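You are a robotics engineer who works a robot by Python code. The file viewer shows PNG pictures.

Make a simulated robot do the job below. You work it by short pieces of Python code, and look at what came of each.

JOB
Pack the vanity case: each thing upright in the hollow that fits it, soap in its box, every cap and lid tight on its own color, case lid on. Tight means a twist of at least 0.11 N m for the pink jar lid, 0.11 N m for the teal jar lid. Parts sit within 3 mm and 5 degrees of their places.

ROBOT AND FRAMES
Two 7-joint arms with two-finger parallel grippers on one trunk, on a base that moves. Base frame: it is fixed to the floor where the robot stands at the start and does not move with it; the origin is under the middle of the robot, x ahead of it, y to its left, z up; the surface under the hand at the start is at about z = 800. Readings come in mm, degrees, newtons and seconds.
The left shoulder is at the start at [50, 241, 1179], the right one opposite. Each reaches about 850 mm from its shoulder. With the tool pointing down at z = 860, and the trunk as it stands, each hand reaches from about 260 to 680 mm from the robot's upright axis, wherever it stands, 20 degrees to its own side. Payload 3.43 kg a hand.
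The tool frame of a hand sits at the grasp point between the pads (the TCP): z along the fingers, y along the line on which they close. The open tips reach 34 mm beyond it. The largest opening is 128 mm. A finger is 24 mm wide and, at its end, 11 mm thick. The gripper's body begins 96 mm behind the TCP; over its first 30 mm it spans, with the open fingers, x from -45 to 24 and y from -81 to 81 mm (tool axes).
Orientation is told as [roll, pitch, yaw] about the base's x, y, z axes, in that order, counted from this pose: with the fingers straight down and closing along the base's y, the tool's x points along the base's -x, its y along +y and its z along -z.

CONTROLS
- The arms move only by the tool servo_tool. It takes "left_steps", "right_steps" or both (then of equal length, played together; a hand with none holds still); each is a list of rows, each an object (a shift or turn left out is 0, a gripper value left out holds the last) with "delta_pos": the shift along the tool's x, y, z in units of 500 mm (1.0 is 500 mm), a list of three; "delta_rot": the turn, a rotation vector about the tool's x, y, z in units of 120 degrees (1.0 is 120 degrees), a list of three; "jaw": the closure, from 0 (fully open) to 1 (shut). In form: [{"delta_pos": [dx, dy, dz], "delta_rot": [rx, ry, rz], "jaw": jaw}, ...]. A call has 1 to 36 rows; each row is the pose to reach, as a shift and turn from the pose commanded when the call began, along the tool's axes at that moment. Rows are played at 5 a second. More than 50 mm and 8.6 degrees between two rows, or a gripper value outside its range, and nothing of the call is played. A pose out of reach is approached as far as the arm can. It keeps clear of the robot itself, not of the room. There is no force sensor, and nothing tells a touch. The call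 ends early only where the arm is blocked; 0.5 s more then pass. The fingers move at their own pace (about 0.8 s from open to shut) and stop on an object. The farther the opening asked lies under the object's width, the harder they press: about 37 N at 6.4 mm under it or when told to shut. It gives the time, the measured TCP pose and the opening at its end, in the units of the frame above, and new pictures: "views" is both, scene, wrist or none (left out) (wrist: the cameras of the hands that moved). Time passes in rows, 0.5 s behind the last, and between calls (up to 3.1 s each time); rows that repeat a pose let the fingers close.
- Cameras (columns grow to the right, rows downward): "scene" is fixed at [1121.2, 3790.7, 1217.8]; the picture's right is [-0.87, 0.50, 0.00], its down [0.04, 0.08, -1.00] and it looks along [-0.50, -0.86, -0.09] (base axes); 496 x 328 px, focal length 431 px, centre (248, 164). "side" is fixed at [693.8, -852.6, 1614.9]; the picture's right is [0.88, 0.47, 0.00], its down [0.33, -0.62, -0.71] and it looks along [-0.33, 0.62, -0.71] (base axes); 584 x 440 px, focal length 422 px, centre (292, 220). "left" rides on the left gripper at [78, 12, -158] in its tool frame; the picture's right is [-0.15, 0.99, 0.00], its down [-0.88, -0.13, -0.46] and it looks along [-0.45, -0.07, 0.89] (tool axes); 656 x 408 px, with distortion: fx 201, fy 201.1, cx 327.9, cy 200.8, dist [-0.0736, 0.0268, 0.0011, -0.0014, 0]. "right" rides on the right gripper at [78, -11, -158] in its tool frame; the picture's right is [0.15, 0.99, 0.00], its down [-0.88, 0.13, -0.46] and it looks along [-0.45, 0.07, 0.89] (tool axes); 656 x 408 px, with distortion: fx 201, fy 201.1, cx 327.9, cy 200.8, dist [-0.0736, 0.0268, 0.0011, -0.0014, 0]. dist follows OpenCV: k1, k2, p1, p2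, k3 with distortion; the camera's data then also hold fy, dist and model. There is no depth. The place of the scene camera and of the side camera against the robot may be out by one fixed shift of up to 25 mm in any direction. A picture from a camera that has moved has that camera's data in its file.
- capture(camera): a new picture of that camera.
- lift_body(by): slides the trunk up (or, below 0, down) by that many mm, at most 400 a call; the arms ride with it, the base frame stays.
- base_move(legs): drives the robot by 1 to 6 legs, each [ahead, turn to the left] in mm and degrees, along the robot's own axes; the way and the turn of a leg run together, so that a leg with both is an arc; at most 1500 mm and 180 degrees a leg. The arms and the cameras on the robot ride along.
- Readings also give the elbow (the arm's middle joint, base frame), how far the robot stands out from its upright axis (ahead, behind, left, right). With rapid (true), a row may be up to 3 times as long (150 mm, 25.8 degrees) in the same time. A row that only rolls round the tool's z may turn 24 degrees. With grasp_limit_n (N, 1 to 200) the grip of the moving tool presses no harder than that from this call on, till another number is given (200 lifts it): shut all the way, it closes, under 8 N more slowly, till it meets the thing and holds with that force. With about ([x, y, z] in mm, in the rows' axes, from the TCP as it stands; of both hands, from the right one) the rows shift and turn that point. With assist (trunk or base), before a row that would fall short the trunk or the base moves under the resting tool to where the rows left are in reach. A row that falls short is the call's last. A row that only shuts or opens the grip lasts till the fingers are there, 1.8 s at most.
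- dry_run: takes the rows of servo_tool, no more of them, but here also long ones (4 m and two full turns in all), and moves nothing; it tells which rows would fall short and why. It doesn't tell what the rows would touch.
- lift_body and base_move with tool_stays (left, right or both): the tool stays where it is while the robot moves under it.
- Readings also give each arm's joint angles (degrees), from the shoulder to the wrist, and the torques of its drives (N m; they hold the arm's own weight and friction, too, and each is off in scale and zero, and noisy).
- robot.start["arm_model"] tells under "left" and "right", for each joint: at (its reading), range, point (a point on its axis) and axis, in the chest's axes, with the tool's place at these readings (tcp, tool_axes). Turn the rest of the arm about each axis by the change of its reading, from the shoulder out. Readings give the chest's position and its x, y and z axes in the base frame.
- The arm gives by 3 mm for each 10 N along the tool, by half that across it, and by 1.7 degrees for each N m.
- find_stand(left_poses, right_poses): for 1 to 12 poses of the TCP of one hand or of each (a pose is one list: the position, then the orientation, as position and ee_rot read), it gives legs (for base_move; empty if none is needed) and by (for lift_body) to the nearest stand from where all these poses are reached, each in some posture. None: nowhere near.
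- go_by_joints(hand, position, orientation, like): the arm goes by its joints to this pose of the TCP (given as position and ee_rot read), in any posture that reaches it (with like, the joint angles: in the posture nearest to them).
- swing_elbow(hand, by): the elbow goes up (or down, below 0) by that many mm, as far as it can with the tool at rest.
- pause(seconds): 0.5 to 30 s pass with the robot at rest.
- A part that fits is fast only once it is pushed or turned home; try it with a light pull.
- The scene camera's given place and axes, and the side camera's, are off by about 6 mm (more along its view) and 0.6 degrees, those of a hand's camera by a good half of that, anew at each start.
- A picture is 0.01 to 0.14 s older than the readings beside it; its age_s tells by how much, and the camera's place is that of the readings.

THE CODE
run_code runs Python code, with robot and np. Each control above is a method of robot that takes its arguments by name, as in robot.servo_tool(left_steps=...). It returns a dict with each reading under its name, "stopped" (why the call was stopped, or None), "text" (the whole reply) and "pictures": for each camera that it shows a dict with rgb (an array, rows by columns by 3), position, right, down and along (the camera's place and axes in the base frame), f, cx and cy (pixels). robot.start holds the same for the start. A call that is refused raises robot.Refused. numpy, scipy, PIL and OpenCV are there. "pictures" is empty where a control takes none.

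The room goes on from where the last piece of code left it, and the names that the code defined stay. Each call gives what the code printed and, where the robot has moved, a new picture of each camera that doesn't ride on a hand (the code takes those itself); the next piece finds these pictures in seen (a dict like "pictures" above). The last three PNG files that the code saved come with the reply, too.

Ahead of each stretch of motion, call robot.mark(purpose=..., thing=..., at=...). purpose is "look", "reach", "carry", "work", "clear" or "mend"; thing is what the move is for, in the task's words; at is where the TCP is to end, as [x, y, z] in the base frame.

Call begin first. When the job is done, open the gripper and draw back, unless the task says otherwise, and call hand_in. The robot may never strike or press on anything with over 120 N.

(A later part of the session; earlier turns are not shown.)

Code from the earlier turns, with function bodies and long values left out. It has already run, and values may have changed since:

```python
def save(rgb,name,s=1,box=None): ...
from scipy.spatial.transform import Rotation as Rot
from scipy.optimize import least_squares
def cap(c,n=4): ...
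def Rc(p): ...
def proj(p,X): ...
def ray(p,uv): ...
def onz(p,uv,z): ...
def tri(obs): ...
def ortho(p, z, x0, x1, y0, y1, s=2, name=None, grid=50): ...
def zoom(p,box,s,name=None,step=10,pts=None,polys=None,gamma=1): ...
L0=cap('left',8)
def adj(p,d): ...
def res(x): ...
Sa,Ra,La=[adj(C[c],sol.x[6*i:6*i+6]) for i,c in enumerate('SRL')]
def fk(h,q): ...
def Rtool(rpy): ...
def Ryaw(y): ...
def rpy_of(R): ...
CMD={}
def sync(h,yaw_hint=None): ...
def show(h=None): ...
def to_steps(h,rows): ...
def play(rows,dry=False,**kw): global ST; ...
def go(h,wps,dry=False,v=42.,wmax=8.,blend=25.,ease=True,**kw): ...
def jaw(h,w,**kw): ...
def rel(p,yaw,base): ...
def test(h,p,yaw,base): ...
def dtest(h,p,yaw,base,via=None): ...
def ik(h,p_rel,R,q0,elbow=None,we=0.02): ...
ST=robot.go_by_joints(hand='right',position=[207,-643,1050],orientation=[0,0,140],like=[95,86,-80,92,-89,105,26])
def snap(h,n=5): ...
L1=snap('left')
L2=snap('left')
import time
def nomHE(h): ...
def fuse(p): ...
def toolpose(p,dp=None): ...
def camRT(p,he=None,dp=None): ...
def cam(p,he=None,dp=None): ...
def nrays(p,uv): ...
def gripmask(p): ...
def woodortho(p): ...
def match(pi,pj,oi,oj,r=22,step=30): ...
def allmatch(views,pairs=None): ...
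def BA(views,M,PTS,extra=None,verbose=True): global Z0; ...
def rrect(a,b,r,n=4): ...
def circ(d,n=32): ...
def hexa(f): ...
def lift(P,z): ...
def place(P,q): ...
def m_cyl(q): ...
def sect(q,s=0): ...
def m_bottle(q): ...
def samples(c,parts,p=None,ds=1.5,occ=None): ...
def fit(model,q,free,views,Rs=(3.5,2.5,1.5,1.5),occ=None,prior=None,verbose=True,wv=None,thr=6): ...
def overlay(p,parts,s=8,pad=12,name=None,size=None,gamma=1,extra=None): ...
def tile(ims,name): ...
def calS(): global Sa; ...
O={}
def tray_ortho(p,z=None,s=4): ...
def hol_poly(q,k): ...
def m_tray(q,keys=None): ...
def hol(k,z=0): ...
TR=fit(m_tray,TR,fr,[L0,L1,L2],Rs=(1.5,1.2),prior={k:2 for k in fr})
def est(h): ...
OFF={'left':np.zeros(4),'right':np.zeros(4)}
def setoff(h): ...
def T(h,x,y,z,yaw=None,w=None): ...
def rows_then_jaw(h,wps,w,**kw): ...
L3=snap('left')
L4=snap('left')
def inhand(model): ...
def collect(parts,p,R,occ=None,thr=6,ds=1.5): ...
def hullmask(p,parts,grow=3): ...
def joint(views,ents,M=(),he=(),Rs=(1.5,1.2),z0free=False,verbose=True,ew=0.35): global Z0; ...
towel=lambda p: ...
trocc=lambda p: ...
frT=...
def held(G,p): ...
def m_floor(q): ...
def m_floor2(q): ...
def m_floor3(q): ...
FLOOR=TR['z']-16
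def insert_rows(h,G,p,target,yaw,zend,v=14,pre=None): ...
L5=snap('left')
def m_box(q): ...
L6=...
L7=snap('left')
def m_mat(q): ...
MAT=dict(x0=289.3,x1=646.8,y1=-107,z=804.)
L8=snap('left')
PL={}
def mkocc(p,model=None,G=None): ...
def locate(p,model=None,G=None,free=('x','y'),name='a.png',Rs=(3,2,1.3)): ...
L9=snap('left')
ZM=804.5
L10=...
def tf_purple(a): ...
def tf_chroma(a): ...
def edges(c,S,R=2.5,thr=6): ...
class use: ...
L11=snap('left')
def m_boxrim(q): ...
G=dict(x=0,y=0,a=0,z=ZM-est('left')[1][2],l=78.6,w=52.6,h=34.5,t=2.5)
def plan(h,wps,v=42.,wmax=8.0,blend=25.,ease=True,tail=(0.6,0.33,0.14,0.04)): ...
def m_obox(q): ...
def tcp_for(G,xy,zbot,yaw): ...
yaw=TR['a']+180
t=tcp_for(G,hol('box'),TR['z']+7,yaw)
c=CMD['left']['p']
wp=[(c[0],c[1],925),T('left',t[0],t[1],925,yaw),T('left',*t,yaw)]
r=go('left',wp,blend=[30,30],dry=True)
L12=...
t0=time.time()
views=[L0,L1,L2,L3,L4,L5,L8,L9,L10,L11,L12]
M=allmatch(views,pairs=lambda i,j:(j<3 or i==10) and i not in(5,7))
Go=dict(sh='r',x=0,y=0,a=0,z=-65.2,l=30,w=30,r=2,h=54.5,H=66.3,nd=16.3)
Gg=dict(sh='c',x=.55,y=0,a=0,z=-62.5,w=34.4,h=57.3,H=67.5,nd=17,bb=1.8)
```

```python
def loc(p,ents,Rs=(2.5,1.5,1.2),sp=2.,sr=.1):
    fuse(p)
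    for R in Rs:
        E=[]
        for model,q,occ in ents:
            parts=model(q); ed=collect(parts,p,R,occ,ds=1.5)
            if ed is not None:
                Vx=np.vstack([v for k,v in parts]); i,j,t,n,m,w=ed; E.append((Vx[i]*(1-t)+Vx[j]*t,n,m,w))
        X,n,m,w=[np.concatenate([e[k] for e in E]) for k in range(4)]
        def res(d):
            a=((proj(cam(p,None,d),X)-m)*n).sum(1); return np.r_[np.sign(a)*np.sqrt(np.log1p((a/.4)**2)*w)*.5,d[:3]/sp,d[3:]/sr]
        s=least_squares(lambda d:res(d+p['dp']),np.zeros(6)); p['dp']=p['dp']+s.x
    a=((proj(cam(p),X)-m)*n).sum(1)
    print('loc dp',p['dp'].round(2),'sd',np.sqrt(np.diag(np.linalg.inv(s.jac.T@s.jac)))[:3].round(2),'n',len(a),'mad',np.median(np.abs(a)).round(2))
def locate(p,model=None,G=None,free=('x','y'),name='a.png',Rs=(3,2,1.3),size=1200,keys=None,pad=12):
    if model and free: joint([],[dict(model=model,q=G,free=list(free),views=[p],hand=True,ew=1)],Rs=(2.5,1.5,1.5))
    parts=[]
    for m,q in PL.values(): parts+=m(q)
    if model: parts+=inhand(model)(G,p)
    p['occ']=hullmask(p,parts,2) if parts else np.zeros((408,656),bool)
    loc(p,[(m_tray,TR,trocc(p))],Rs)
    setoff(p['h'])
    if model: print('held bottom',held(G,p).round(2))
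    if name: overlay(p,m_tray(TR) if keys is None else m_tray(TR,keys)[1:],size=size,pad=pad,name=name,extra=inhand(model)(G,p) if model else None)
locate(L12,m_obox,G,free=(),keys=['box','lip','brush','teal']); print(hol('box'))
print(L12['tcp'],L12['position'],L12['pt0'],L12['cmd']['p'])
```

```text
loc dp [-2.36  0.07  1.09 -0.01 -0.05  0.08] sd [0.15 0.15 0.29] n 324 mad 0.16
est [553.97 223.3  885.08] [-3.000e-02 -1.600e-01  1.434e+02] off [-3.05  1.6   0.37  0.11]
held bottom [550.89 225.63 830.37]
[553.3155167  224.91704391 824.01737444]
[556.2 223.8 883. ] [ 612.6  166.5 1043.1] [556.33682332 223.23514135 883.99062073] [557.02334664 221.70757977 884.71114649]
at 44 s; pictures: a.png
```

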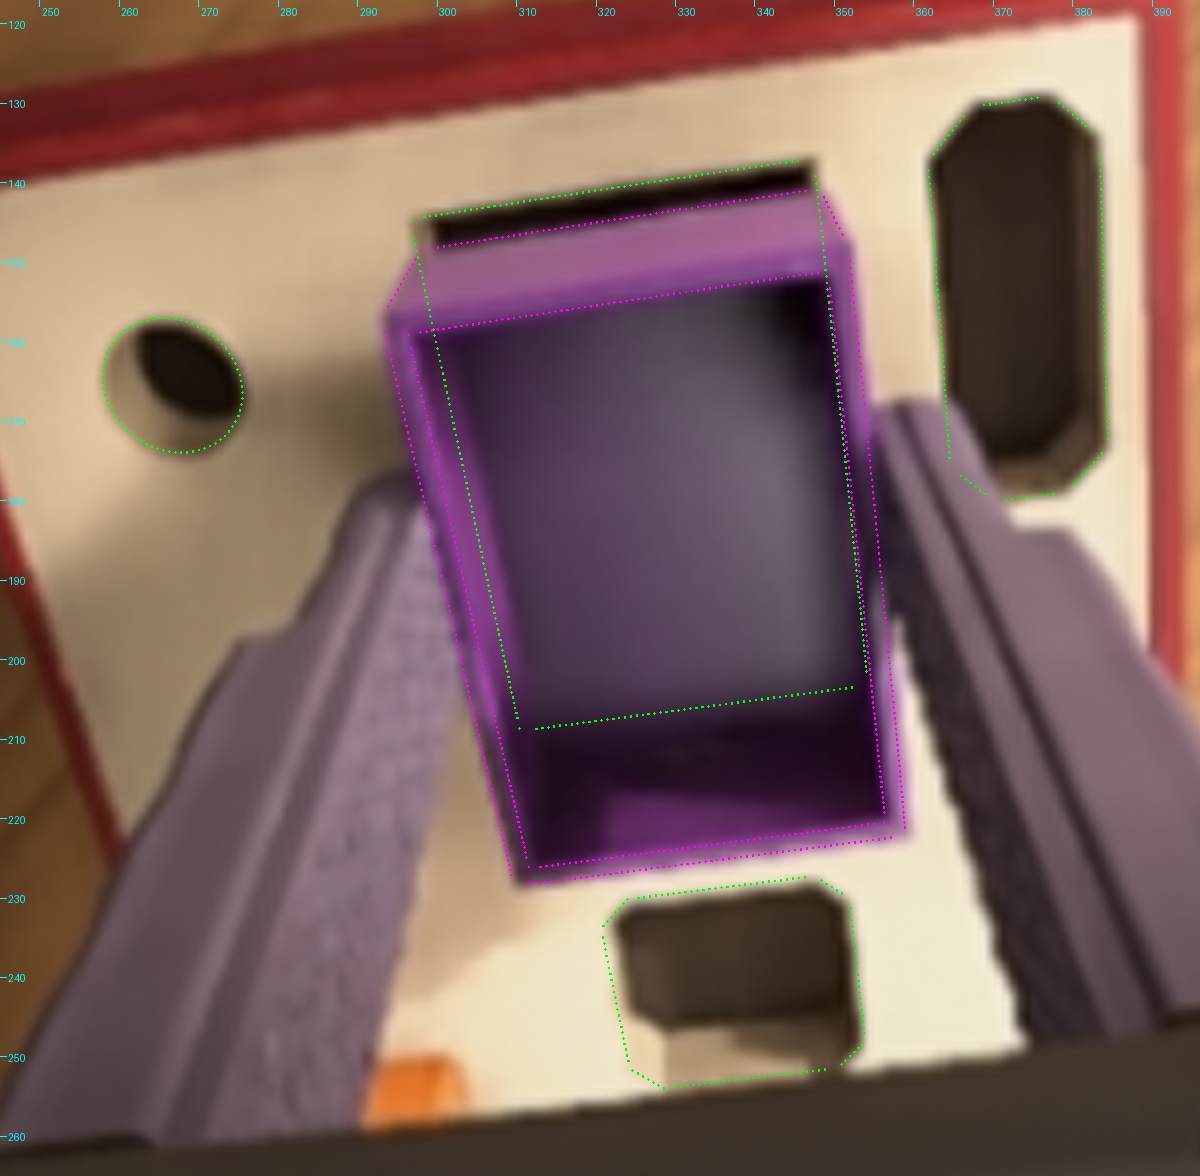

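```python
def side(n=8):
    p=cap('side',n); q=dict(Sa); q['rgb']=p['rgb']; return q
def m_trayout(q):
    return [('line',place(np.array([[-130,-83+.57,0],[131,-83+.57,0],[131,83+.57,0],[-60,83+.57,0]]),q))]
def trayshift(S):
    a=fit(m_trayout,dict(TR),['x','y','a'],[Sa],Rs=(2,1.2),verbose=False); b=fit(m_trayout,a,['x','y','a'],[S],Rs=(2,1.2),verbose=False)
    print('tray shift',[round(float(b[k]-a[k]),2) for k in 'xya'])
S1=side(); trayshift(S1)
wp=insert_rows('left',G,L12,hol('box'),TR['a']+180,TR['z']-16+0.2,pre=1.5)
rows=np.vstack([np.r_[wp[0],CMD['left']['w']]]*1)
r1=np.array([np.r_[wp[0],0.]]); 
z0,z1=wp[0][2],wp[1][2]; zs=[z0,z0-1.2,z0-3,z0-6,z0-10,z0-14.5,z1+2,z1+.5,z1]
play({'left':np.array([[wp[0][0],wp[0][1],z,wp[0][3],0.] for z in zs])})
show('left'); L13=snap('left')
locate(L13,m_obox,G,free=(),keys=['box','lip','brush','teal']); print(hol('box'))
```

```text
tray shift [0.99, -0.35, -0.6]
correction [  2.42  -0.72 -22.16] yaw -0.18
left pos [558.3, 222.7, 864.9] rot [0.0, -0.2, 143.2] w 53.2 | cmd [559.4 221.  862.6] 143.1 
   q [102.7, 66.6, -121.4, 102.3, -89.2, 69.9, 15.4] tau [9.03, -1.74, 5.88, 0.35, 0.56, -0.26, 0.04]
t 46.3 stopped None base [30.4, -6.5, -17.7] chest [29.7, -4.0, 1182.8]
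loc dp [-2.26  0.17 -0.03 -0.02 -0.04  0.06] sd [0.12 0.13 0.25] n 288 mad 0.15
est [556.12 222.31 865.13] [-8.0000e-02 -1.9000e-01  1.4325e+02] off [-3.33  1.32  2.58  0.15]
held bottom [553.05 224.69 810.43]
[553.3155167  224.91704391 824.01737444]
at 46 s; pictures: scene, side, a.png
```

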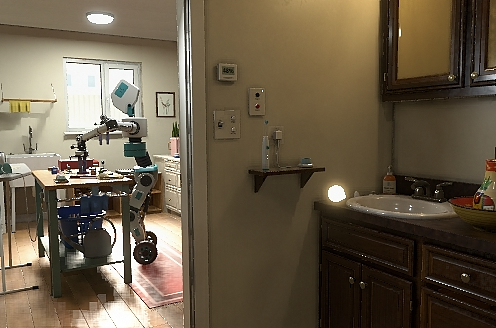

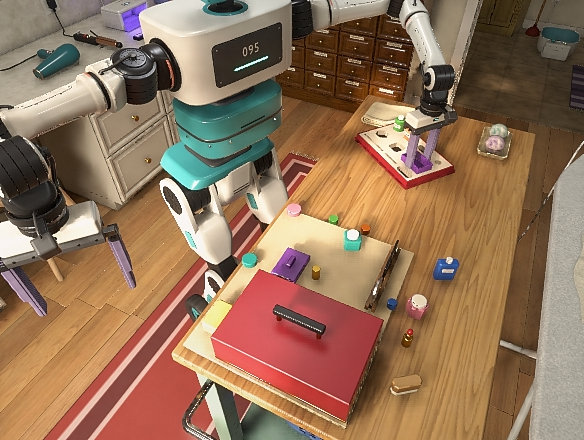

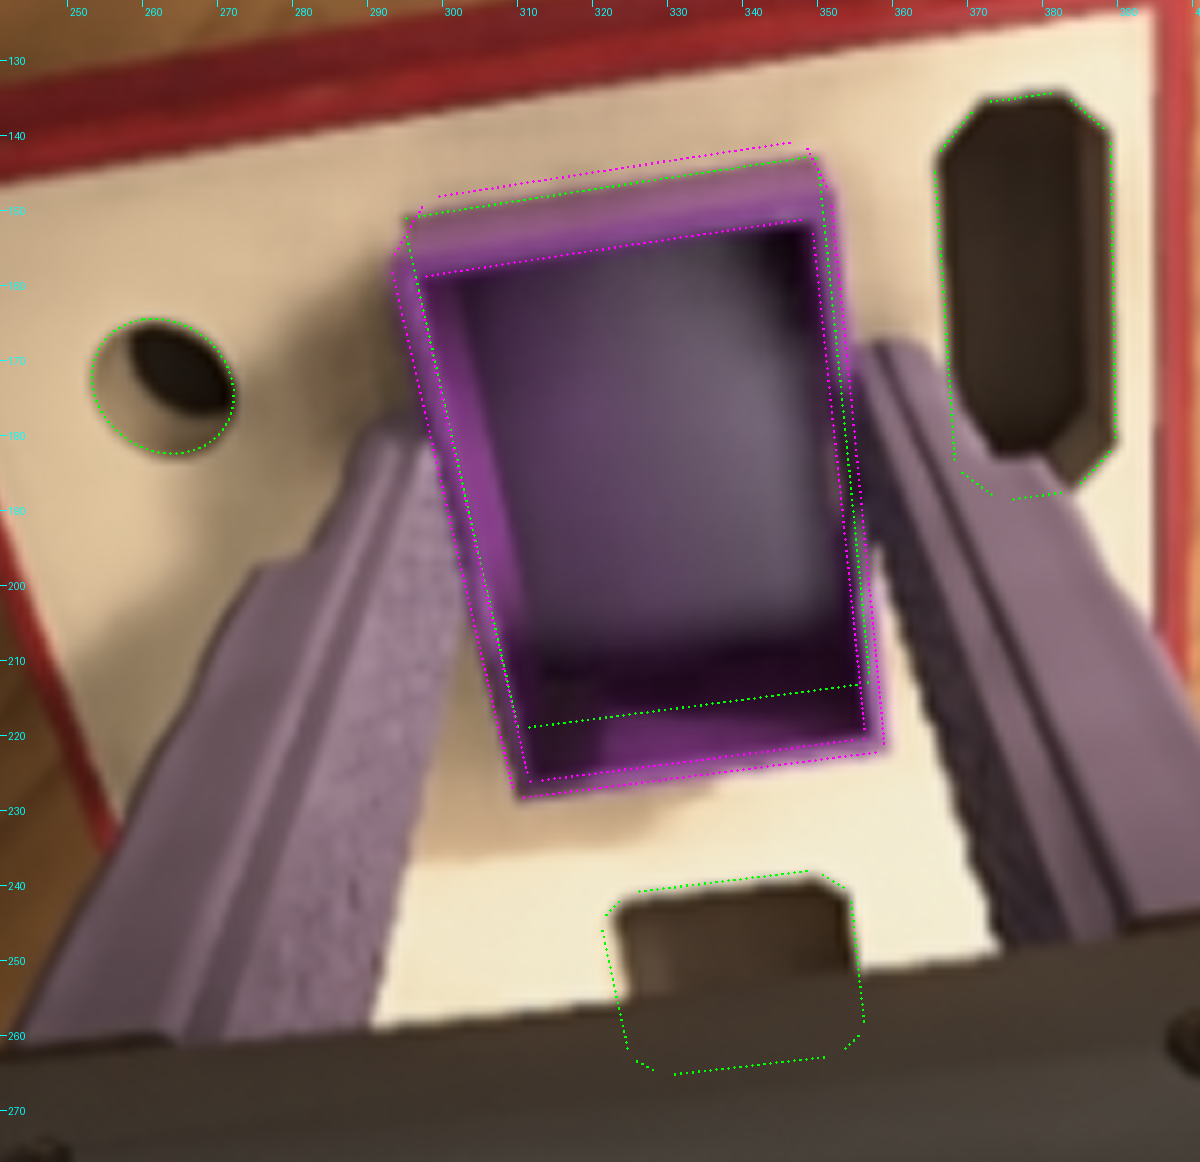

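```python
FLOOR=TR['z']-16
PL['box']=(m_box,dict(x=hol('box')[0],y=hol('box')[1],z=FLOOR,a=TR['a'],l=79.2,w=53.2,h=34.5))
q=dict(sh='r',x=500.1,y=-154.5,z=ZM,a=28,l=40,w=40,r=5,h=36,H=44,nd=28)
joint([],[dict(model=m_bottle,q=q,free=['x','y','a','l','w','h','H','nd'],views=[L10,L11,L1,L0,L2],ds=1.5,ew=.6)],Rs=(2.5,1.5,1.5)); O['teal']=q
tile([overlay(p,m_bottle(q),size=450) for p in (L10,L11,L1)],'a.png')
c=CMD['left']['p']
robot.mark(purpose='clear',thing='soap box',at=[c[0],c[1],920])
play({'left':np.array([np.r_[c[0],c[1],c[2]-1.2,CMD['left']['yaw'],0],np.r_[c[0],c[1],c[2]-1.2,CMD['left']['yaw'],66]])})
OFF['left']=np.array([-1,1,1.3,0.])
robot.mark(purpose='reach',thing='teal jar',at=[q['x'],q['y'],905])
wp=[(c[0],c[1],925,None,66),T('left',q['x'],q['y'],935,q['a']+90,62),T('left',q['x'],q['y'],903,q['a']+90,62)]
r=go('left',wp,blend=[30,35],dry=True)
if 'every row' in r['text']:
    go('left',wp,blend=[30,35]); show('left'); L14=snap('left'); save(L14['rgb'],'b.png',2)
    S1=side(); tile([zoom(Sa,(385,140,465,195),9),zoom(S1,(385,140,465,195),9)],'c.png')
```

```text
{'x': (500.2, 0.11), 'y': (-153.94, 0.09), 'a': (25.92, 0.58), 'l': (38.21, 0.26), 'w': (40.85, 0.26), 'h': (37.31, 0.31), 'H': (44.61, 0.3), 'nd': (29.4, 0.29)} [81, 114, 61, 55, 72]
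15 rows: every row is in reach
left pos [499.8, -155.3, 901.6] rot [0.3, 0.1, 115.9] w 62.2 | cmd [ 501.2 -154.9  901.7] 115.9 
   q [97.9, 6.9, -109.8, 76.1, -77.3, 73.7, 19.9] tau [14.33, -0.13, 5.34, -1.41, 0.11, -0.08, -0.06]
t 50.8 stopped None base [30.4, -6.5, -17.7] chest [31.1, -3.8, 1179.4]
at 51 s; pictures: scene, side, a.png, b.png, c.png
```

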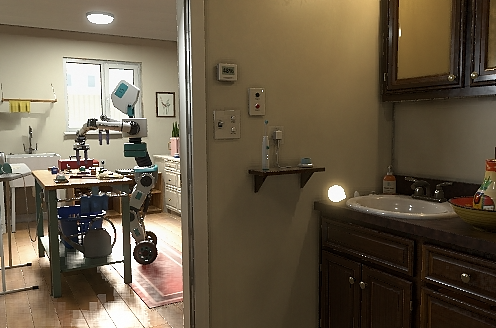

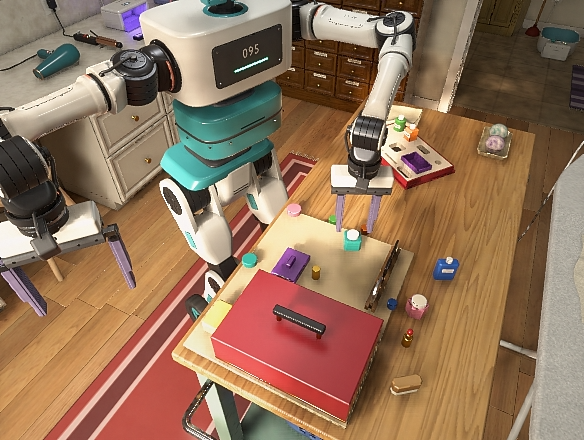

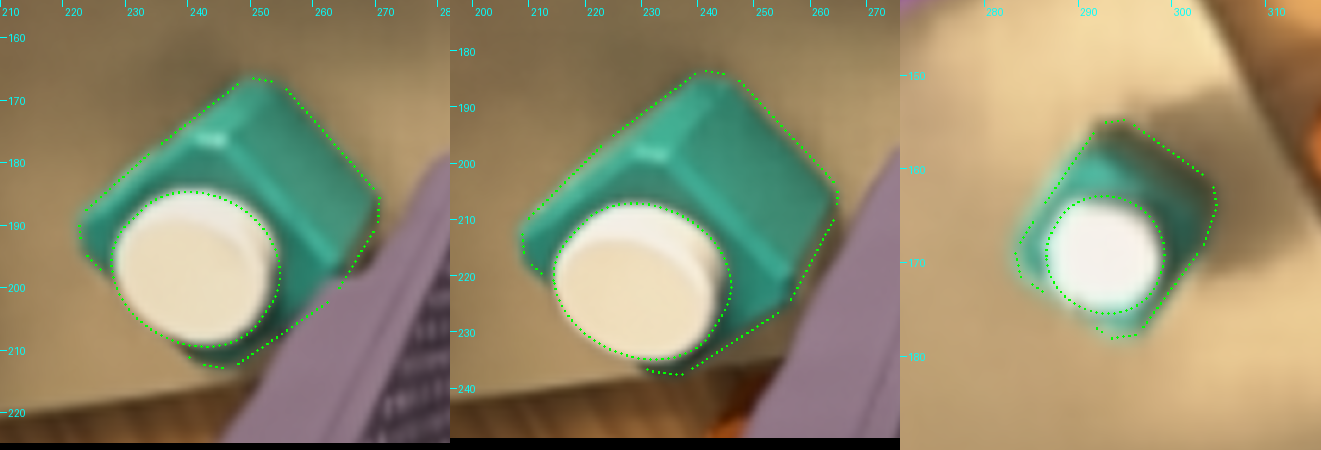

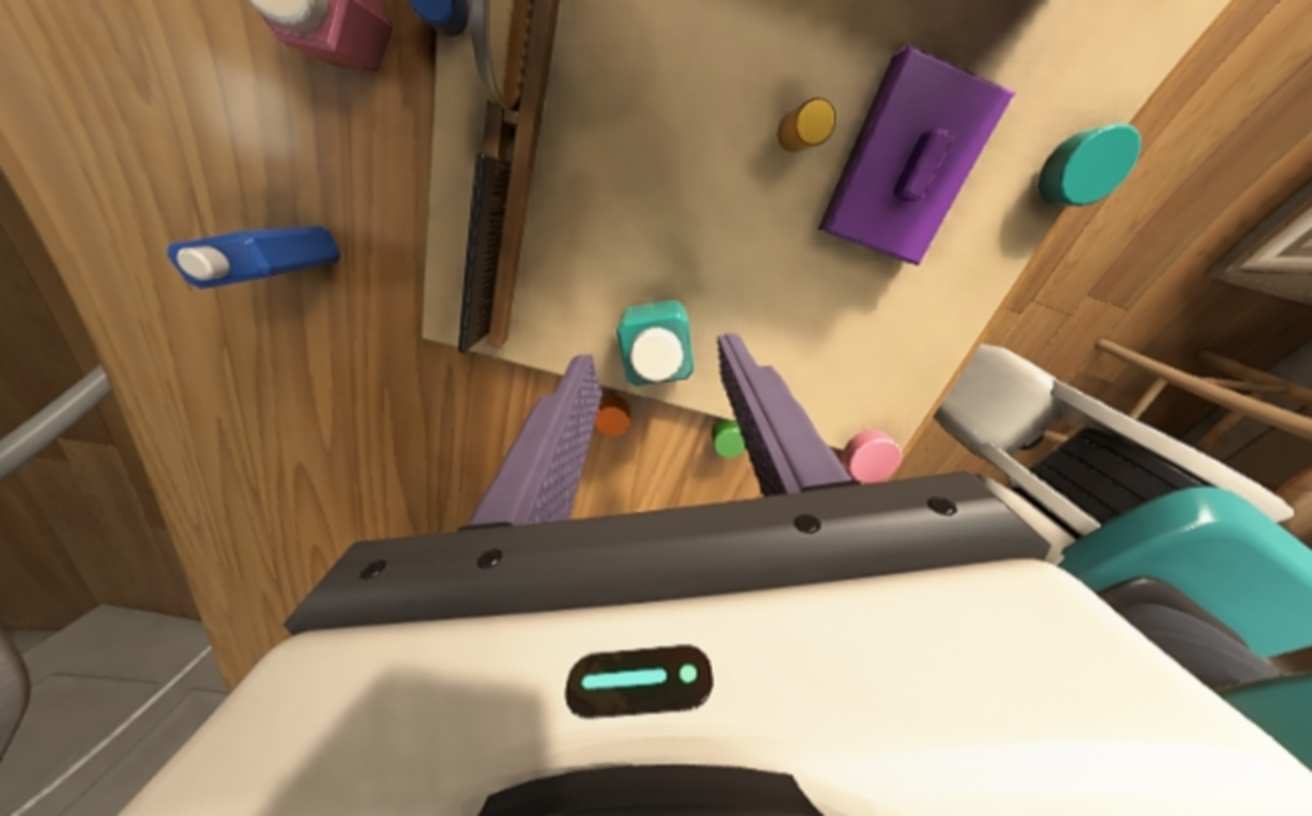

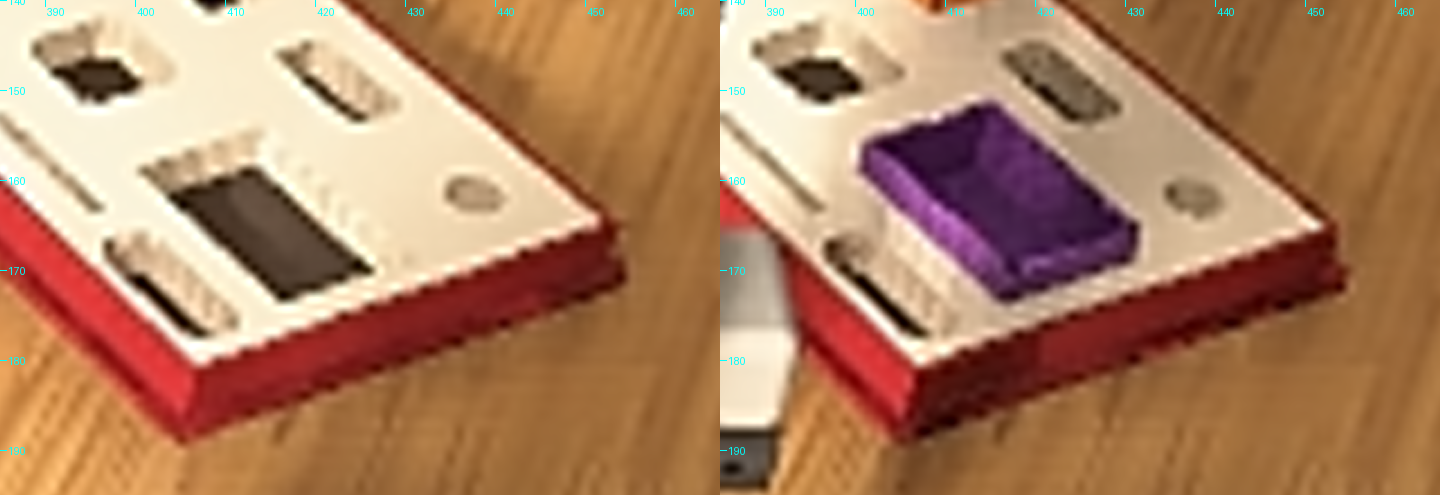

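```python
t0=time.time()
views=[L0,L1,L2,L3,L4,L5,L8,L9,L10,L11,L12,L13,L14]
M=allmatch(views,pairs=lambda i,j:(j<3 or i in(10,11,12)) ); print([len(m['W']) for m in M])
ep=[[L0,L1,L2,L3,L4],[L5],[L8],[L9],[L12],[L13]]; TE=[dict(TR) for e in ep]
ents=[dict(model=m_tray,q=q_,free=['x','y','a']+(['z'] if i==0 else []),views=e,occ=trocc,ds=3) for i,(q_,e) in enumerate(zip(TE,ep))]
ents+=[dict(model=m_bottle,q=Go,free=['x'],views=[L3,L4],hand=True),dict(model=m_bottle,q=Gg,free=['x'],views=[L7,L8],hand=True),
  dict(model=m_mat,q=MAT,free=['x0','x1','y1','z'],views=[L0,L1,L2,L3,L6,L7,L10,L11,L14],ds=4)]
joint(views+[L6,L7],ents,M,he=('left',),z0free=True)
print(time.time()-t0)
q=O['teal']; q.update(l=39.8,w=39.8)
joint([],[dict(model=m_bottle,q=q,free=['x','y','a','h','H','nd','r'],views=[L14,L11,L10],ds=1.5,ew=.6)],Rs=(2.5,1.5,1.5))
q2=fit(m_bottle,q,['x','y','a'],[L14],Rs=(2,1.5))
overlay(L14,m_bottle(q2),size=700,name='a.png'); setoff('left')
```

```text
[70, 49, 49, 42, 48, 58, 19, 3, 18, 13, 11, 4, 4, 5, 3, 4, 48, 41, 29, 29, 16, 15, 16, 11, 44, 39, 26, 25, 15, 14, 16, 10, 89, 16, 15, 4, 7, 11, 8, 7, 5, 13, 12]
HE left [-0.14 -0.32  1.35  0.32 -0.06 -0.26] [0.27 0.15 0.22 0.02 0.03 0.04]
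Z0 800.05 0.24
dp [[-0.23, 0.05, -0.04, -0.0, -0.04, 0.03], [-0.6, 1.04, -0.03, 0.02, -0.03, 0.05], [0.03, 0.21, -0.64, 0.03, -0.0, 0.04], [0.24, -0.33, 0.04, -0.03, 0.01, -0.03], [0.21, 0.65, 0.05, -0.01, 0.0, -0.07], [0.78, -0.29, 0.04, 0.02, -0.01, -0.05], [0.66, -0.35, 0.19, 0.01, 0.01, -0.03], [0.16, -0.4, 0.2, -0.01, 0.01, -0.03], [-0.27, 0.3, 0.03, -0.03, 0.05, 0.0], [-0.32, -0.29, -0.4, -0.02, -0.02, -0.03], [-0.2, -0.37, 0.83, -0.04, 0.02, 0.06], [-0.2, -0.24, -0.47, 0.02, -0.0, 0.05], [-0.56, -0.09, 0.29, 0.03, -0.08, 0.04], [-0.04, 0.09, 0.05, 0.0, 0.0, -0.01], [0.29, -0.02, 0.01, 0.0, -0.0, -0.03]]
{'x': (497.8, 0.25), 'y': (281.89, 0.27), 'a': (-36.78, 0.06), 'z': (824.79, 0.24)} [235, 347, 202, 179, 581]
{'x': (497.91, 0.27), 'y': (282.07, 0.35), 'a': (-36.71, 0.07)} [649]
{'x': (497.97, 0.28), 'y': (281.84, 0.37), 'a': (-36.73, 0.07)} [554]
{'x': (498.11, 0.3), 'y': (281.97, 0.39), 'a': (-36.8, 0.07)} [640]
{'x': (499.16, 0.32), 'y': (281.14, 0.34), 'a': (-36.9, 0.16)} [160]
{'x': (499.06, 0.32), 'y': (281.14, 0.34), 'a': (-36.82, 0.15)} [144]
{'x': (1.01, 0.31)} [49, 49]
{'x': (1.66, 0.31)} [69, 69]
{'x0': (290.1, 0.33), 'x1': (647.77, 0.48), 'y1': (-107.09, 0.38), 'z': (807.48, 0.49)} [46, 70, 0, 0, 44, 59, 109, 143, 125]
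30.129008531570435
{'x': (499.31, 0.09), 'y': (-154.02, 0.1), 'a': (25.48, 0.5), 'h': (38.49, 0.27), 'H': (46.4, 0.3), 'nd': (28.63, 0.23), 'r': (4.65, 0.34)} [128, 104, 78]
{'x': 499.3, 'y': -154.1, 'a': 25.43} n [129] rms 0.61
est [ 500.01 -155.22  902.12] [  0.16   0.15 115.95] off [-1.19 -0.29  0.42  0.03]
at 51 s; pictures: a.png
```

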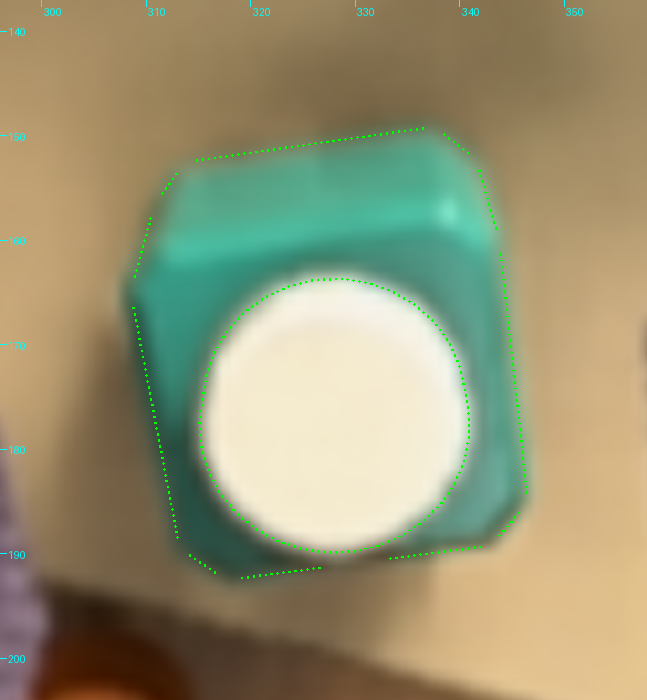

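```python
TR.update(x=499.1,y=281.15,a=-36.85,z=824.8); FLOOR=TR['z']-16; ZM=806.5
for k,hk in (('orange','orange'),('green','round'),('box','box')): PL[k][1].update(x=hol(hk)[0],y=hol(hk)[1],z=FLOOR)
q=q2
robot.mark(purpose='reach',thing='teal jar',at=[q['x'],q['y'],860])
play({'left':rows_then_jaw('left',[T('left',q['x'],q['y'],885,q['a']+90,58),T('left',q['x'],q['y'],860,q['a']+90,54)],0,v=25)},grasp_limit_n=20)
show('left'); L15=snap('left')
loc(L15,[(m_mat,MAT,None)],sp=.7); setoff('left')
G=dict(sh='r',x=0,y=0,a=0,z=ZM-est('left')[1][2],l=39.8,w=39.8,r=4.7,h=36.5,H=44.4,nd=28.6)
joint([],[dict(model=m_bottle,q=G,free=['x','y'],views=[L15],hand=True,ew=1)],Rs=(3,2,1.5))
overlay(L15,inhand(m_bottle)(G,L15),size=700,pad=30,name='b.png')
if abs(ST['left_gripper_width']-40)<2:
    yaw=TR['a']+180; t=tcp_for(G,hol('teal'),TR['z']+7,yaw); c=CMD['left']['p']
    robot.mark(purpose='carry',thing='teal jar to its hollow',at=list(tcp_for(G,hol('teal'),FLOOR,yaw)))
    wp=[(c[0],c[1],930),T('left',t[0],t[1],930,yaw),T('left',*t,yaw)]
    r=go('left',wp,blend=[30,20],dry=True)
    if 'every row' in r['text']:
        go('left',wp,blend=[30,20]); show('left'); L16=snap('left')
        locate(L16,m_bottle,G,keys=['teal','mirror','blue','hex']); print(hol('teal'))
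```

```text
left pos [498.5, -153.7, 858.9] rot [0.1, 0.0, 115.5] w 40.6 | cmd [ 500.5 -153.8  859.6] 115.4 
   q [93.7, 5.9, -111.9, 74.6, -80.1, 70.3, 19.7] tau [14.59, 0.46, 5.62, -1.71, -0.01, 0.03, -0.19]
t 53.1 stopped None base [30.3, -6.5, -17.7] chest [31.0, -3.8, 1179.4]
loc dp [-0.06 -0.17 -0.27 -0.09  0.05 -0.26] sd [0.28 0.23 0.15] n 375 mad 0.06
est [ 499.13 -153.42  859.67] [2.2000e-01 6.0000e-02 1.1522e+02] off [-1.36  0.39  0.09 -0.19]
{'x': (0.39, 0.07), 'y': (0.69, 0.1)} [77]
17 rows: every row is in reach
left pos [478.0, 283.2, 886.8] rot [-0.1, -0.3, 143.2] w 40.6 | cmd [480.5 282.1 884.9] 143.3 
   q [109.6, 88.2, -121.6, 120.1, -95.6, 79.7, 13.5] tau [6.06, -3.25, 6.03, 0.62, 0.07, -0.09, -0.02]
t 56.8 stopped None base [30.4, -6.5, -17.7] chest [31.1, -3.8, 1179.9]
{'x': (0.27, 0.07), 'y': (0.33, 0.12)} [67]
loc dp [ 0.67 -0.28  0.44 -0.04 -0.11  0.06] sd [0.14 0.15 0.15] n 687 mad 0.14
est [479.35 282.52 886.88] [-1.2000e-01 -2.2000e-01  1.4325e+02] off [-1.18  0.39  2.   -0.09]
held bottom [478.83 282.64 833.71]
[478.44357518 282.19509848 824.8       ]
at 57 s; pictures: scene, side, b.png, a.png
```

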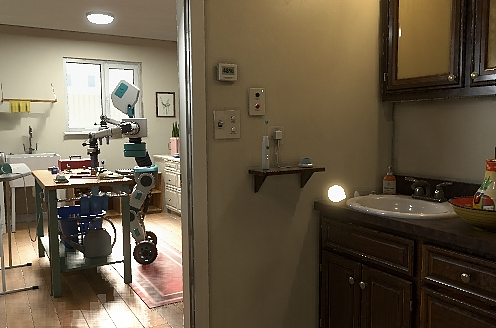

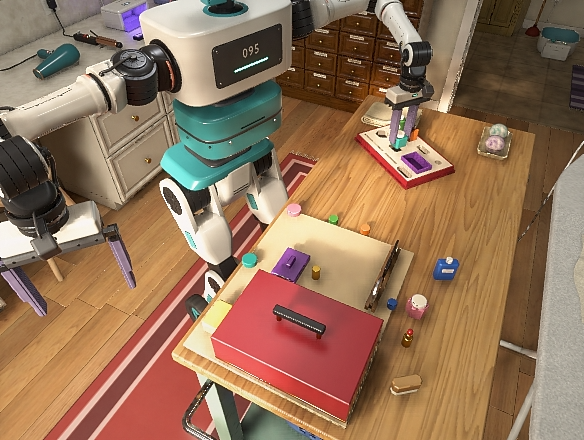

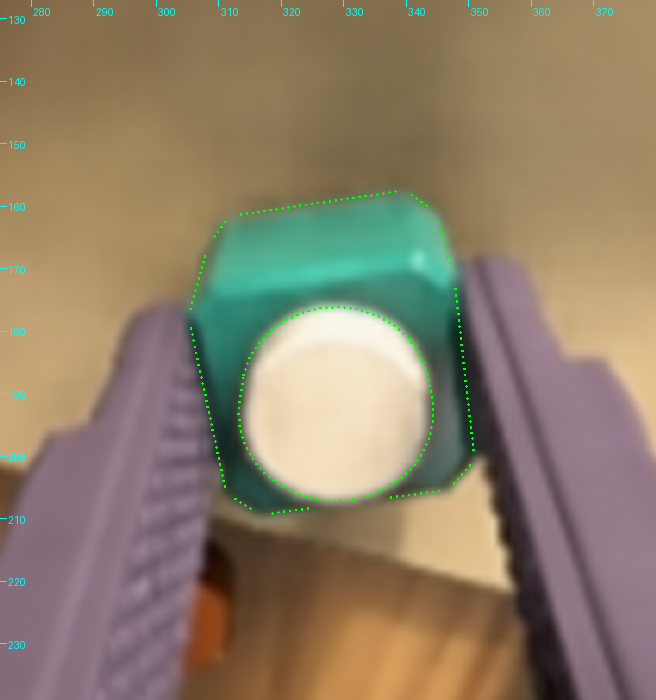

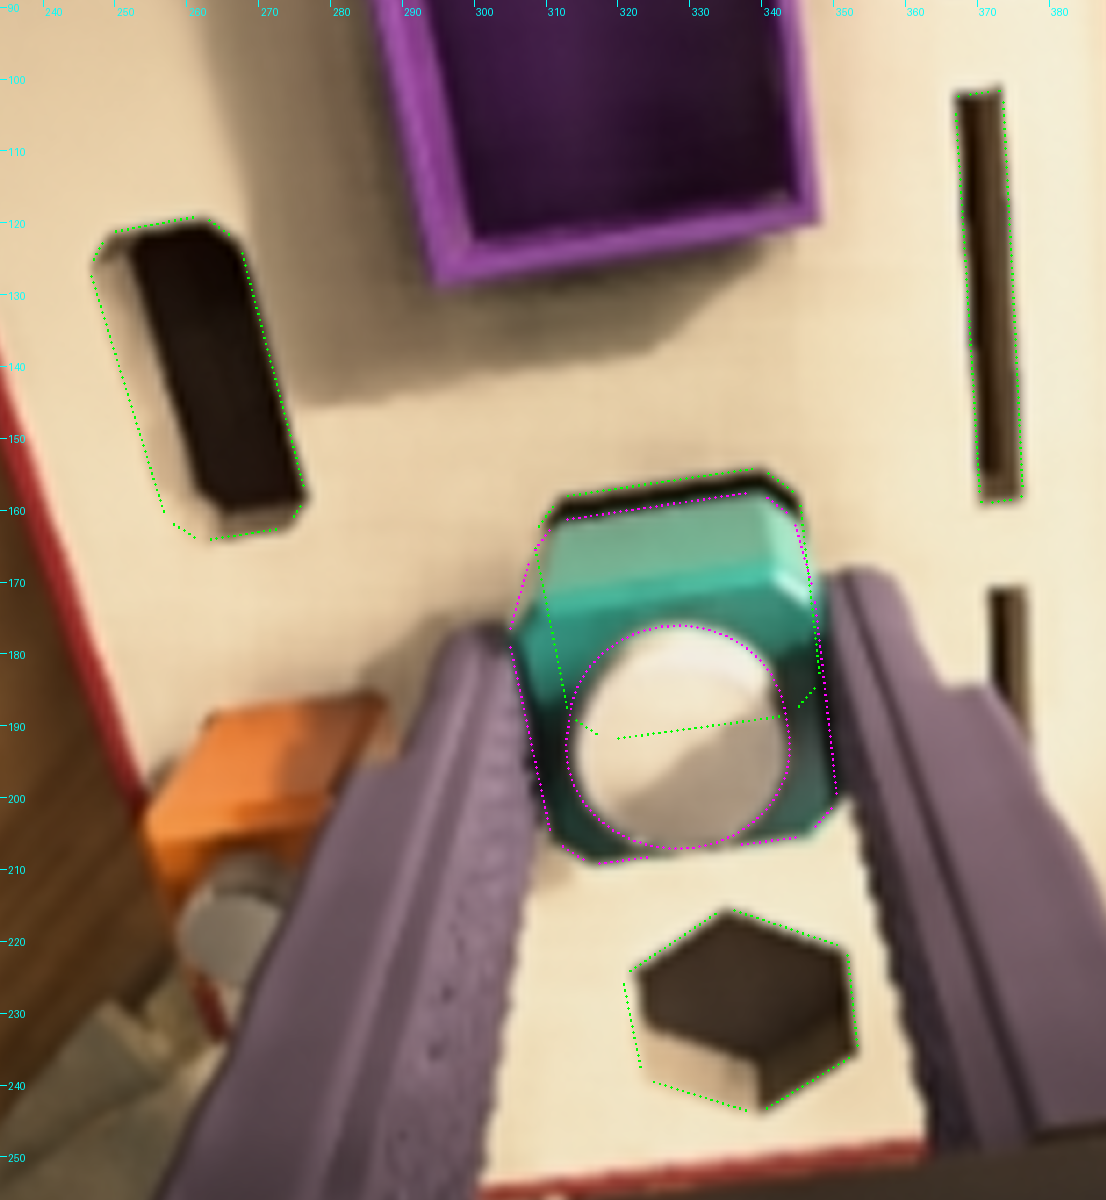

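```python
def insert(h,G,p,target,yaw,zend,pre=1.5):
    wp=insert_rows(h,G,p,target,yaw,zend,pre=pre); z0,z1=wp[0][2],wp[1][2]; D=z0-z1
    fr=[0,.06,.16,.31,.5,.7,.87,.97,1]
    play({h:np.array([[wp[0][0],wp[0][1],z0-f*D,wp[0][3],CMD[h]['w']] for f in fr])}); show(h)
insert('left',G,L16,hol('teal'),TR['a']+180,FLOOR-0.3)
L17=snap('left'); G2=dict(G)
locate(L17,m_bottle,G,free=(),keys=['teal','mirror','blue','hex'],size=900); print(hol('teal'))
```

```text
correction [ -0.39  -0.44 -25.21] yaw -0.1
left pos [479.3, 282.3, 859.5] rot [-0.2, -0.4, 143.2] w 40.6 | cmd [480.1 281.7 859.7] 143.2 
   q [106.0, 86.8, -123.4, 118.7, -97.8, 74.7, 14.0] tau [6.25, -2.26, 5.63, 0.55, -0.07, -0.14, -0.05]
t 58.7 stopped None base [30.4, -6.5, -17.7] chest [31.1, -3.8, 1179.9]
loc dp [ 0.41 -0.33  0.51 -0.1  -0.12  0.04] sd [0.11 0.11 0.15] n 657 mad 0.14
est [479.68 282.32 860.95] [-1.4000e-01 -2.5000e-01  1.4327e+02] off [-0.45  0.64  1.28  0.03]
held bottom [479.16 282.46 807.78]
[478.44357518 282.19509848 824.8       ]
at 59 s; pictures: scene, side, a.png
```

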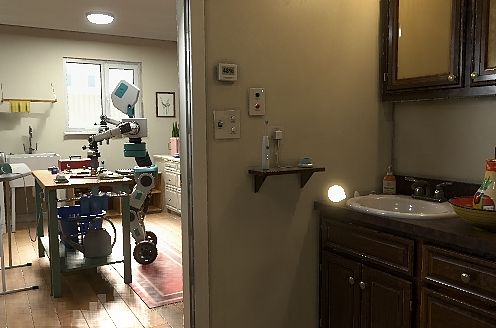

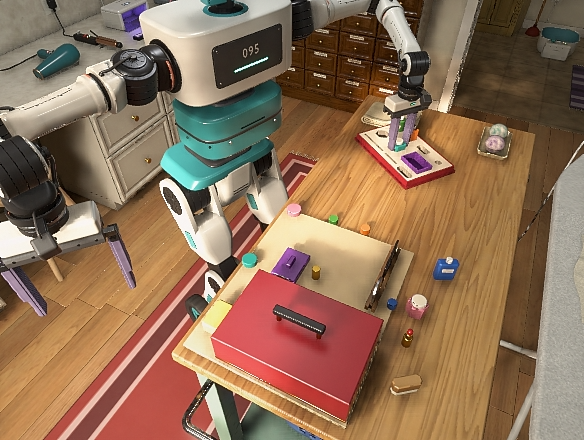

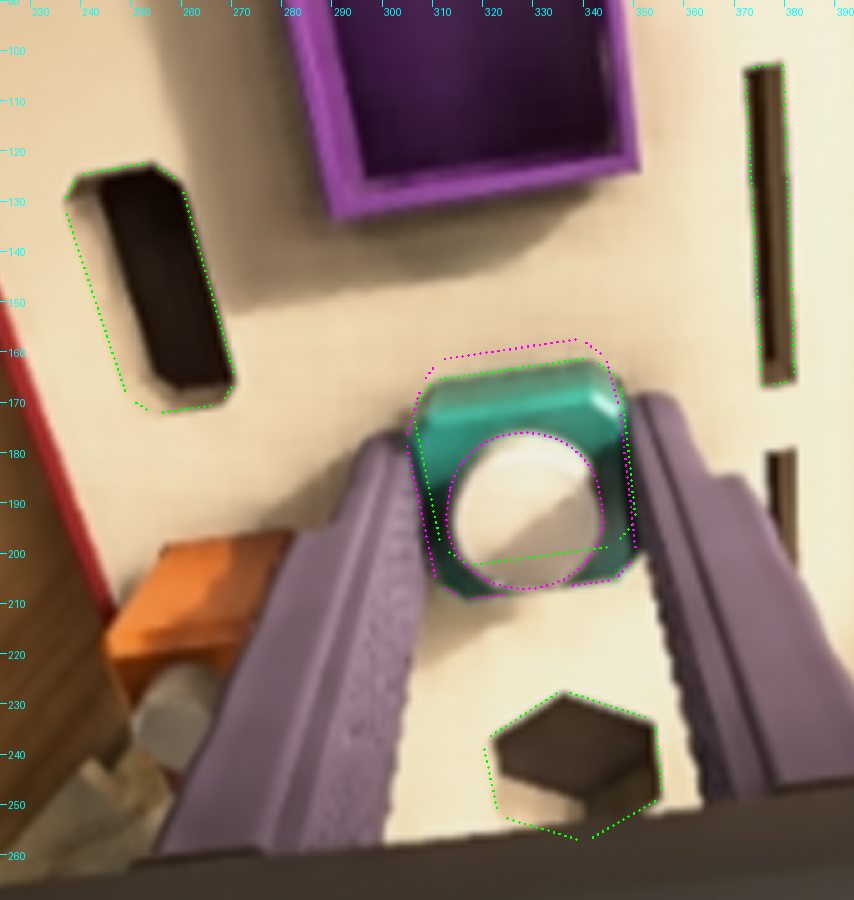

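```python
PL['teal']=(m_bottle,dict(sh='r',x=hol('teal')[0],y=hol('teal')[1],z=FLOOR,a=TR['a'],l=40.6,w=40.6,r=4.7,h=36,H=44,nd=28.6))
c=CMD['left']['p']
robot.mark(purpose='clear',thing='teal jar',at=[c[0]-20,c[1],1000])
jaw('left',50)
go('left',[(c[0],c[1],940,None,50),(c[0]-25,c[1],1000,None,60)],blend=20); show('left'); L18=snap('left')
save(L18['rgb'],'a.png',2)
def basepose():
    a=np.array(ST['chest axes']); p=ST['chest position']; return np.array([p[0],p[1],np.degrees(np.arctan2(a[0][1],a[0][0]))])
def seqtest(h,seq,base,step=90.):
    b0=basepose(); R=Rot.from_euler('z',b0[2]-base[2],degrees=True).as_matrix(); W=[]
    for s in seq:
        p=R@(np.array(s[:3],float)-[base[0],base[1],0])+[b0[0],b0[1],0]; W.append((*p,s[3]+b0[2]-base[2]))
    for v in (60,80,100,130,170,220):
        rows=plan(h,W,v=v,wmax=v/3,blend=1,ease=False)
        if len(rows)<=36: break
    r=robot.dry_run(**{h+'_steps':to_steps(h,rows)[0]})
    import re
    m=re.search(r'row (\d+)',r['text']); at=None
    if m: at=(R.T@(rows[int(m.group(1))-1][:3]-[b0[0],b0[1],0])+[base[0],base[1],0]).round(0)
    return r['text'][:230],at
print(basepose())
for b in [(-20,-17,42),(-20,-19,50),(-20,-20,56)]:
    print(b)
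    print(' blue',seqtest('right',[(726,-142,950,-158),(726,-142,860,-158),(726,-142,960,-158),(555,307,960,-217),(555,307,870,-217)],b))
    print(' lip',seqtest('right',[(702,-349,950,-180),(702,-349,850,-180),(702,-349,960,-180),(612,264,960,-200),(612,264,860,-200)],b))
    print(' hex',seqtest('right',[(697,-265,950,-150),(697,-265,850,-150),(697,-265,960,-150),(414,330,960,-187),(414,330,860,-187)],b))
    print(' soap',seqtest('right',[(480,200,960,-180),(400,-300,1000,-180),(332,-491,1000,-180),(332,-491,855,-180),(332,-491,1000,-180),(450,-250,1000,-180),(553,224,950,-127)],b))
    print(' case',seqtest('right',[(480,200,960,-180),(510,-467,1010,-180),(510,-467,945,-180),(510,-467,1050,-180),(499,281,1050,-217)],b))
```

```text
left pos [456.2, 280.7, 1001.0] rot [0.1, 0.0, 143.3] w 62.5 | cmd [ 455.1  281.7 1000. ] 143.2 
   q [117.1, 92.0, -104.7, 125.3, -83.5, 100.5, 15.3] tau [4.35, -4.59, 5.28, -1.05, 0.07, -0.11, -0.07]
t 61.6 stopped None base [30.4, -6.5, -17.7] chest [31.1, -3.8, 1179.9]
[ 31.1         -3.8        -17.98018682]
(-20, -17, 42)
 blue ('every row is in reach', None)
 lip ('right hand would fall short: row 19 (row 19: joint 4 at its end (1 is at the shoulder); short by 10.0 mm and 0.0 degrees; the last pose is in reach with the trunk moved by -50.0 mm; with assist the robot looks for a place from whi', array([612., 264., 860.]))
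 hex ('every row is in reach', None)
 soap ('right hand would fall short: row 13, 14, 15, 16, 17, 18, 19, 20 (row 13: joint 2, 6 at its end (1 is at the shoulder); short by 19.0 mm and 0.0 degrees; another posture of the arm reaches the last pose; with assist the robot looks', array([ 372., -378., 1000.]))
 case ('every row is in reach', None)
(-20, -19, 50)
 blue ('every row is in reach', None)
 lip ('every row is in reach', None)
 hex ('every row is in reach', None)
 soap ('right hand would fall short: row 15, 16, 17, 18, 19, 20, 21, 22, 23, 24, 25, 26, 27 (row 15: joint 2, 6 at its end (1 is at the shoulder); short by 49.0 mm and 0.0 degrees; another posture of the arm reaches the last pose; with as', array([ 393., -320., 1000.]))
 case ('every row is in reach', None)
(-20, -20, 56)
 blue ('every row is in reach', None)
 lip ('every row is in reach', None)
 hex ('every row is in reach', None)
 soap ('right hand would fall short: row 11, 12, 13, 14, 15, 16, 17, 18, 19, 20, 21, 22, 23, 24, 25, 26, 27 (row 11: joint 4 at its end (1 is at the shoulder); short by 30.0 mm and 0.0 degrees; another posture of the arm reaches the last ', array([ 425., -145.,  988.]))
 case ('every row is in reach', None)
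at 62 s; pictures: scene, side, a.png
```

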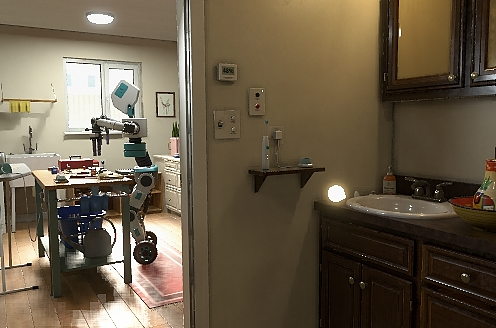

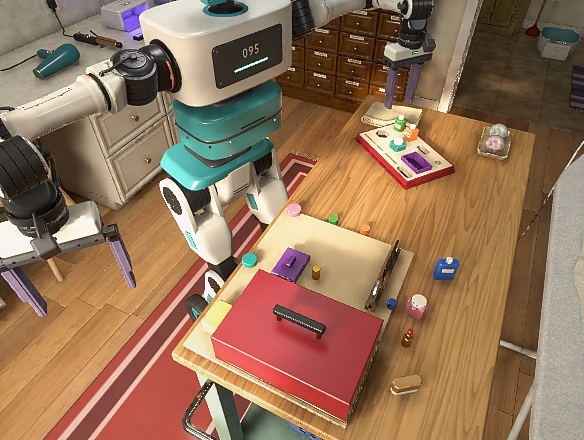

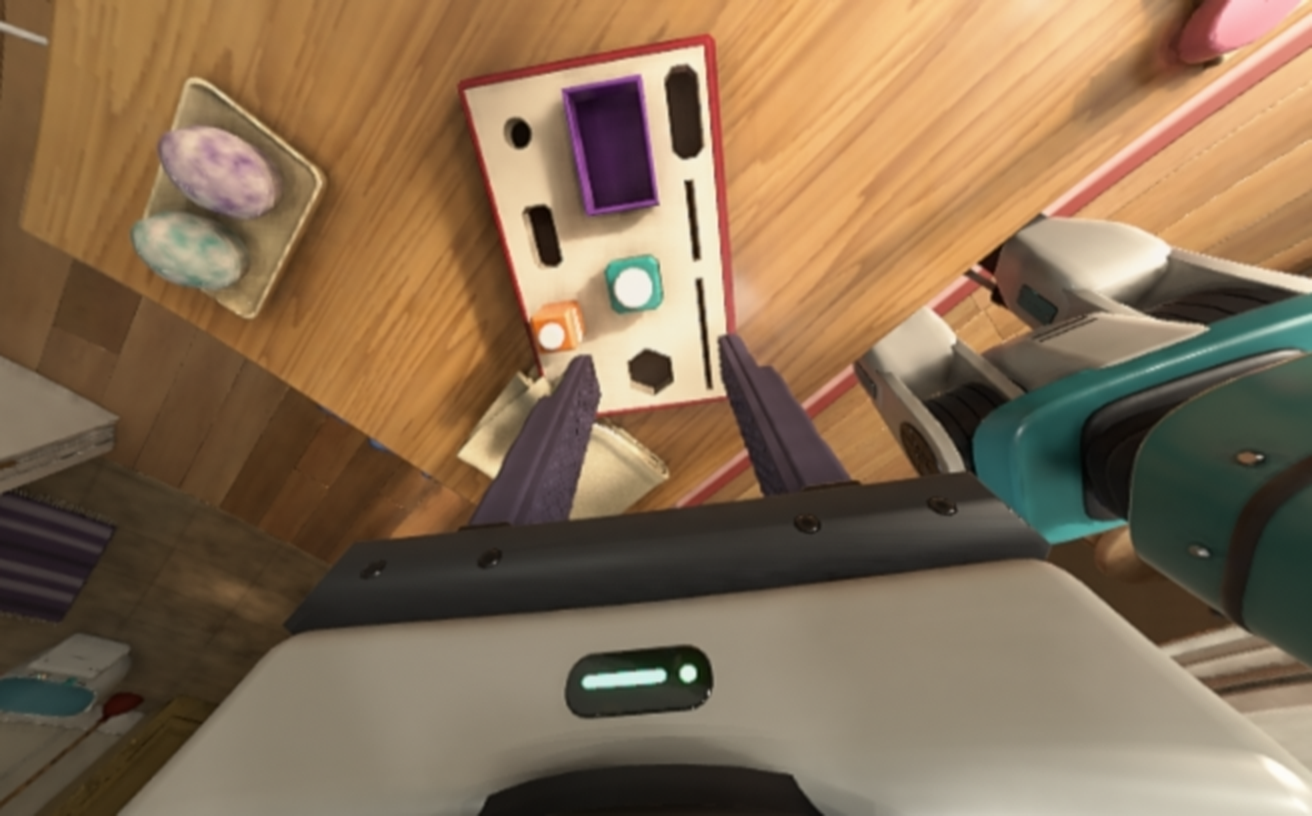

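```python
robot.mark(purpose='reach',thing='blue bottle',at=[726,-142,862])
ST=robot.base_move(legs=[[-56,68]]); print(ST['stopped'])
sync('left',143+68); sync('right',-152); show(); print(basepose())
R2=snap('right'); save(R2['rgb'],'a.png',2)
```

```text
None
left pos [-127.3, 480.4, 1000.6] rot [0.1, 0.1, -148.4] w 59.4 | cmd [-127.3  480.4 1000.6] 211.6 
   q [116.9, 92.0, -104.6, 125.2, -83.5, 100.4, 15.3] tau [4.67, -4.76, 5.22, -0.37, 0.02, 0.0, 0.0]
right pos [639.8, -93.1, 1050.3] rot [0.0, -0.1, -151.6] w 128.0 | cmd [ 639.8  -93.1 1050.3] -151.6 
   q [69.3, 87.4, -49.2, 91.3, -90.5, 110.1, 25.4] tau [6.64, 4.22, 6.31, 0.29, 0.12, -0.07, 0.04]
t 65.0 stopped None base [-18.5, -17.2, 50.5] chest [-20.4, -19.3, 1180.8]
[-20.4        -19.3         50.32721062]
at 65 s; pictures: scene, side, a.png
```

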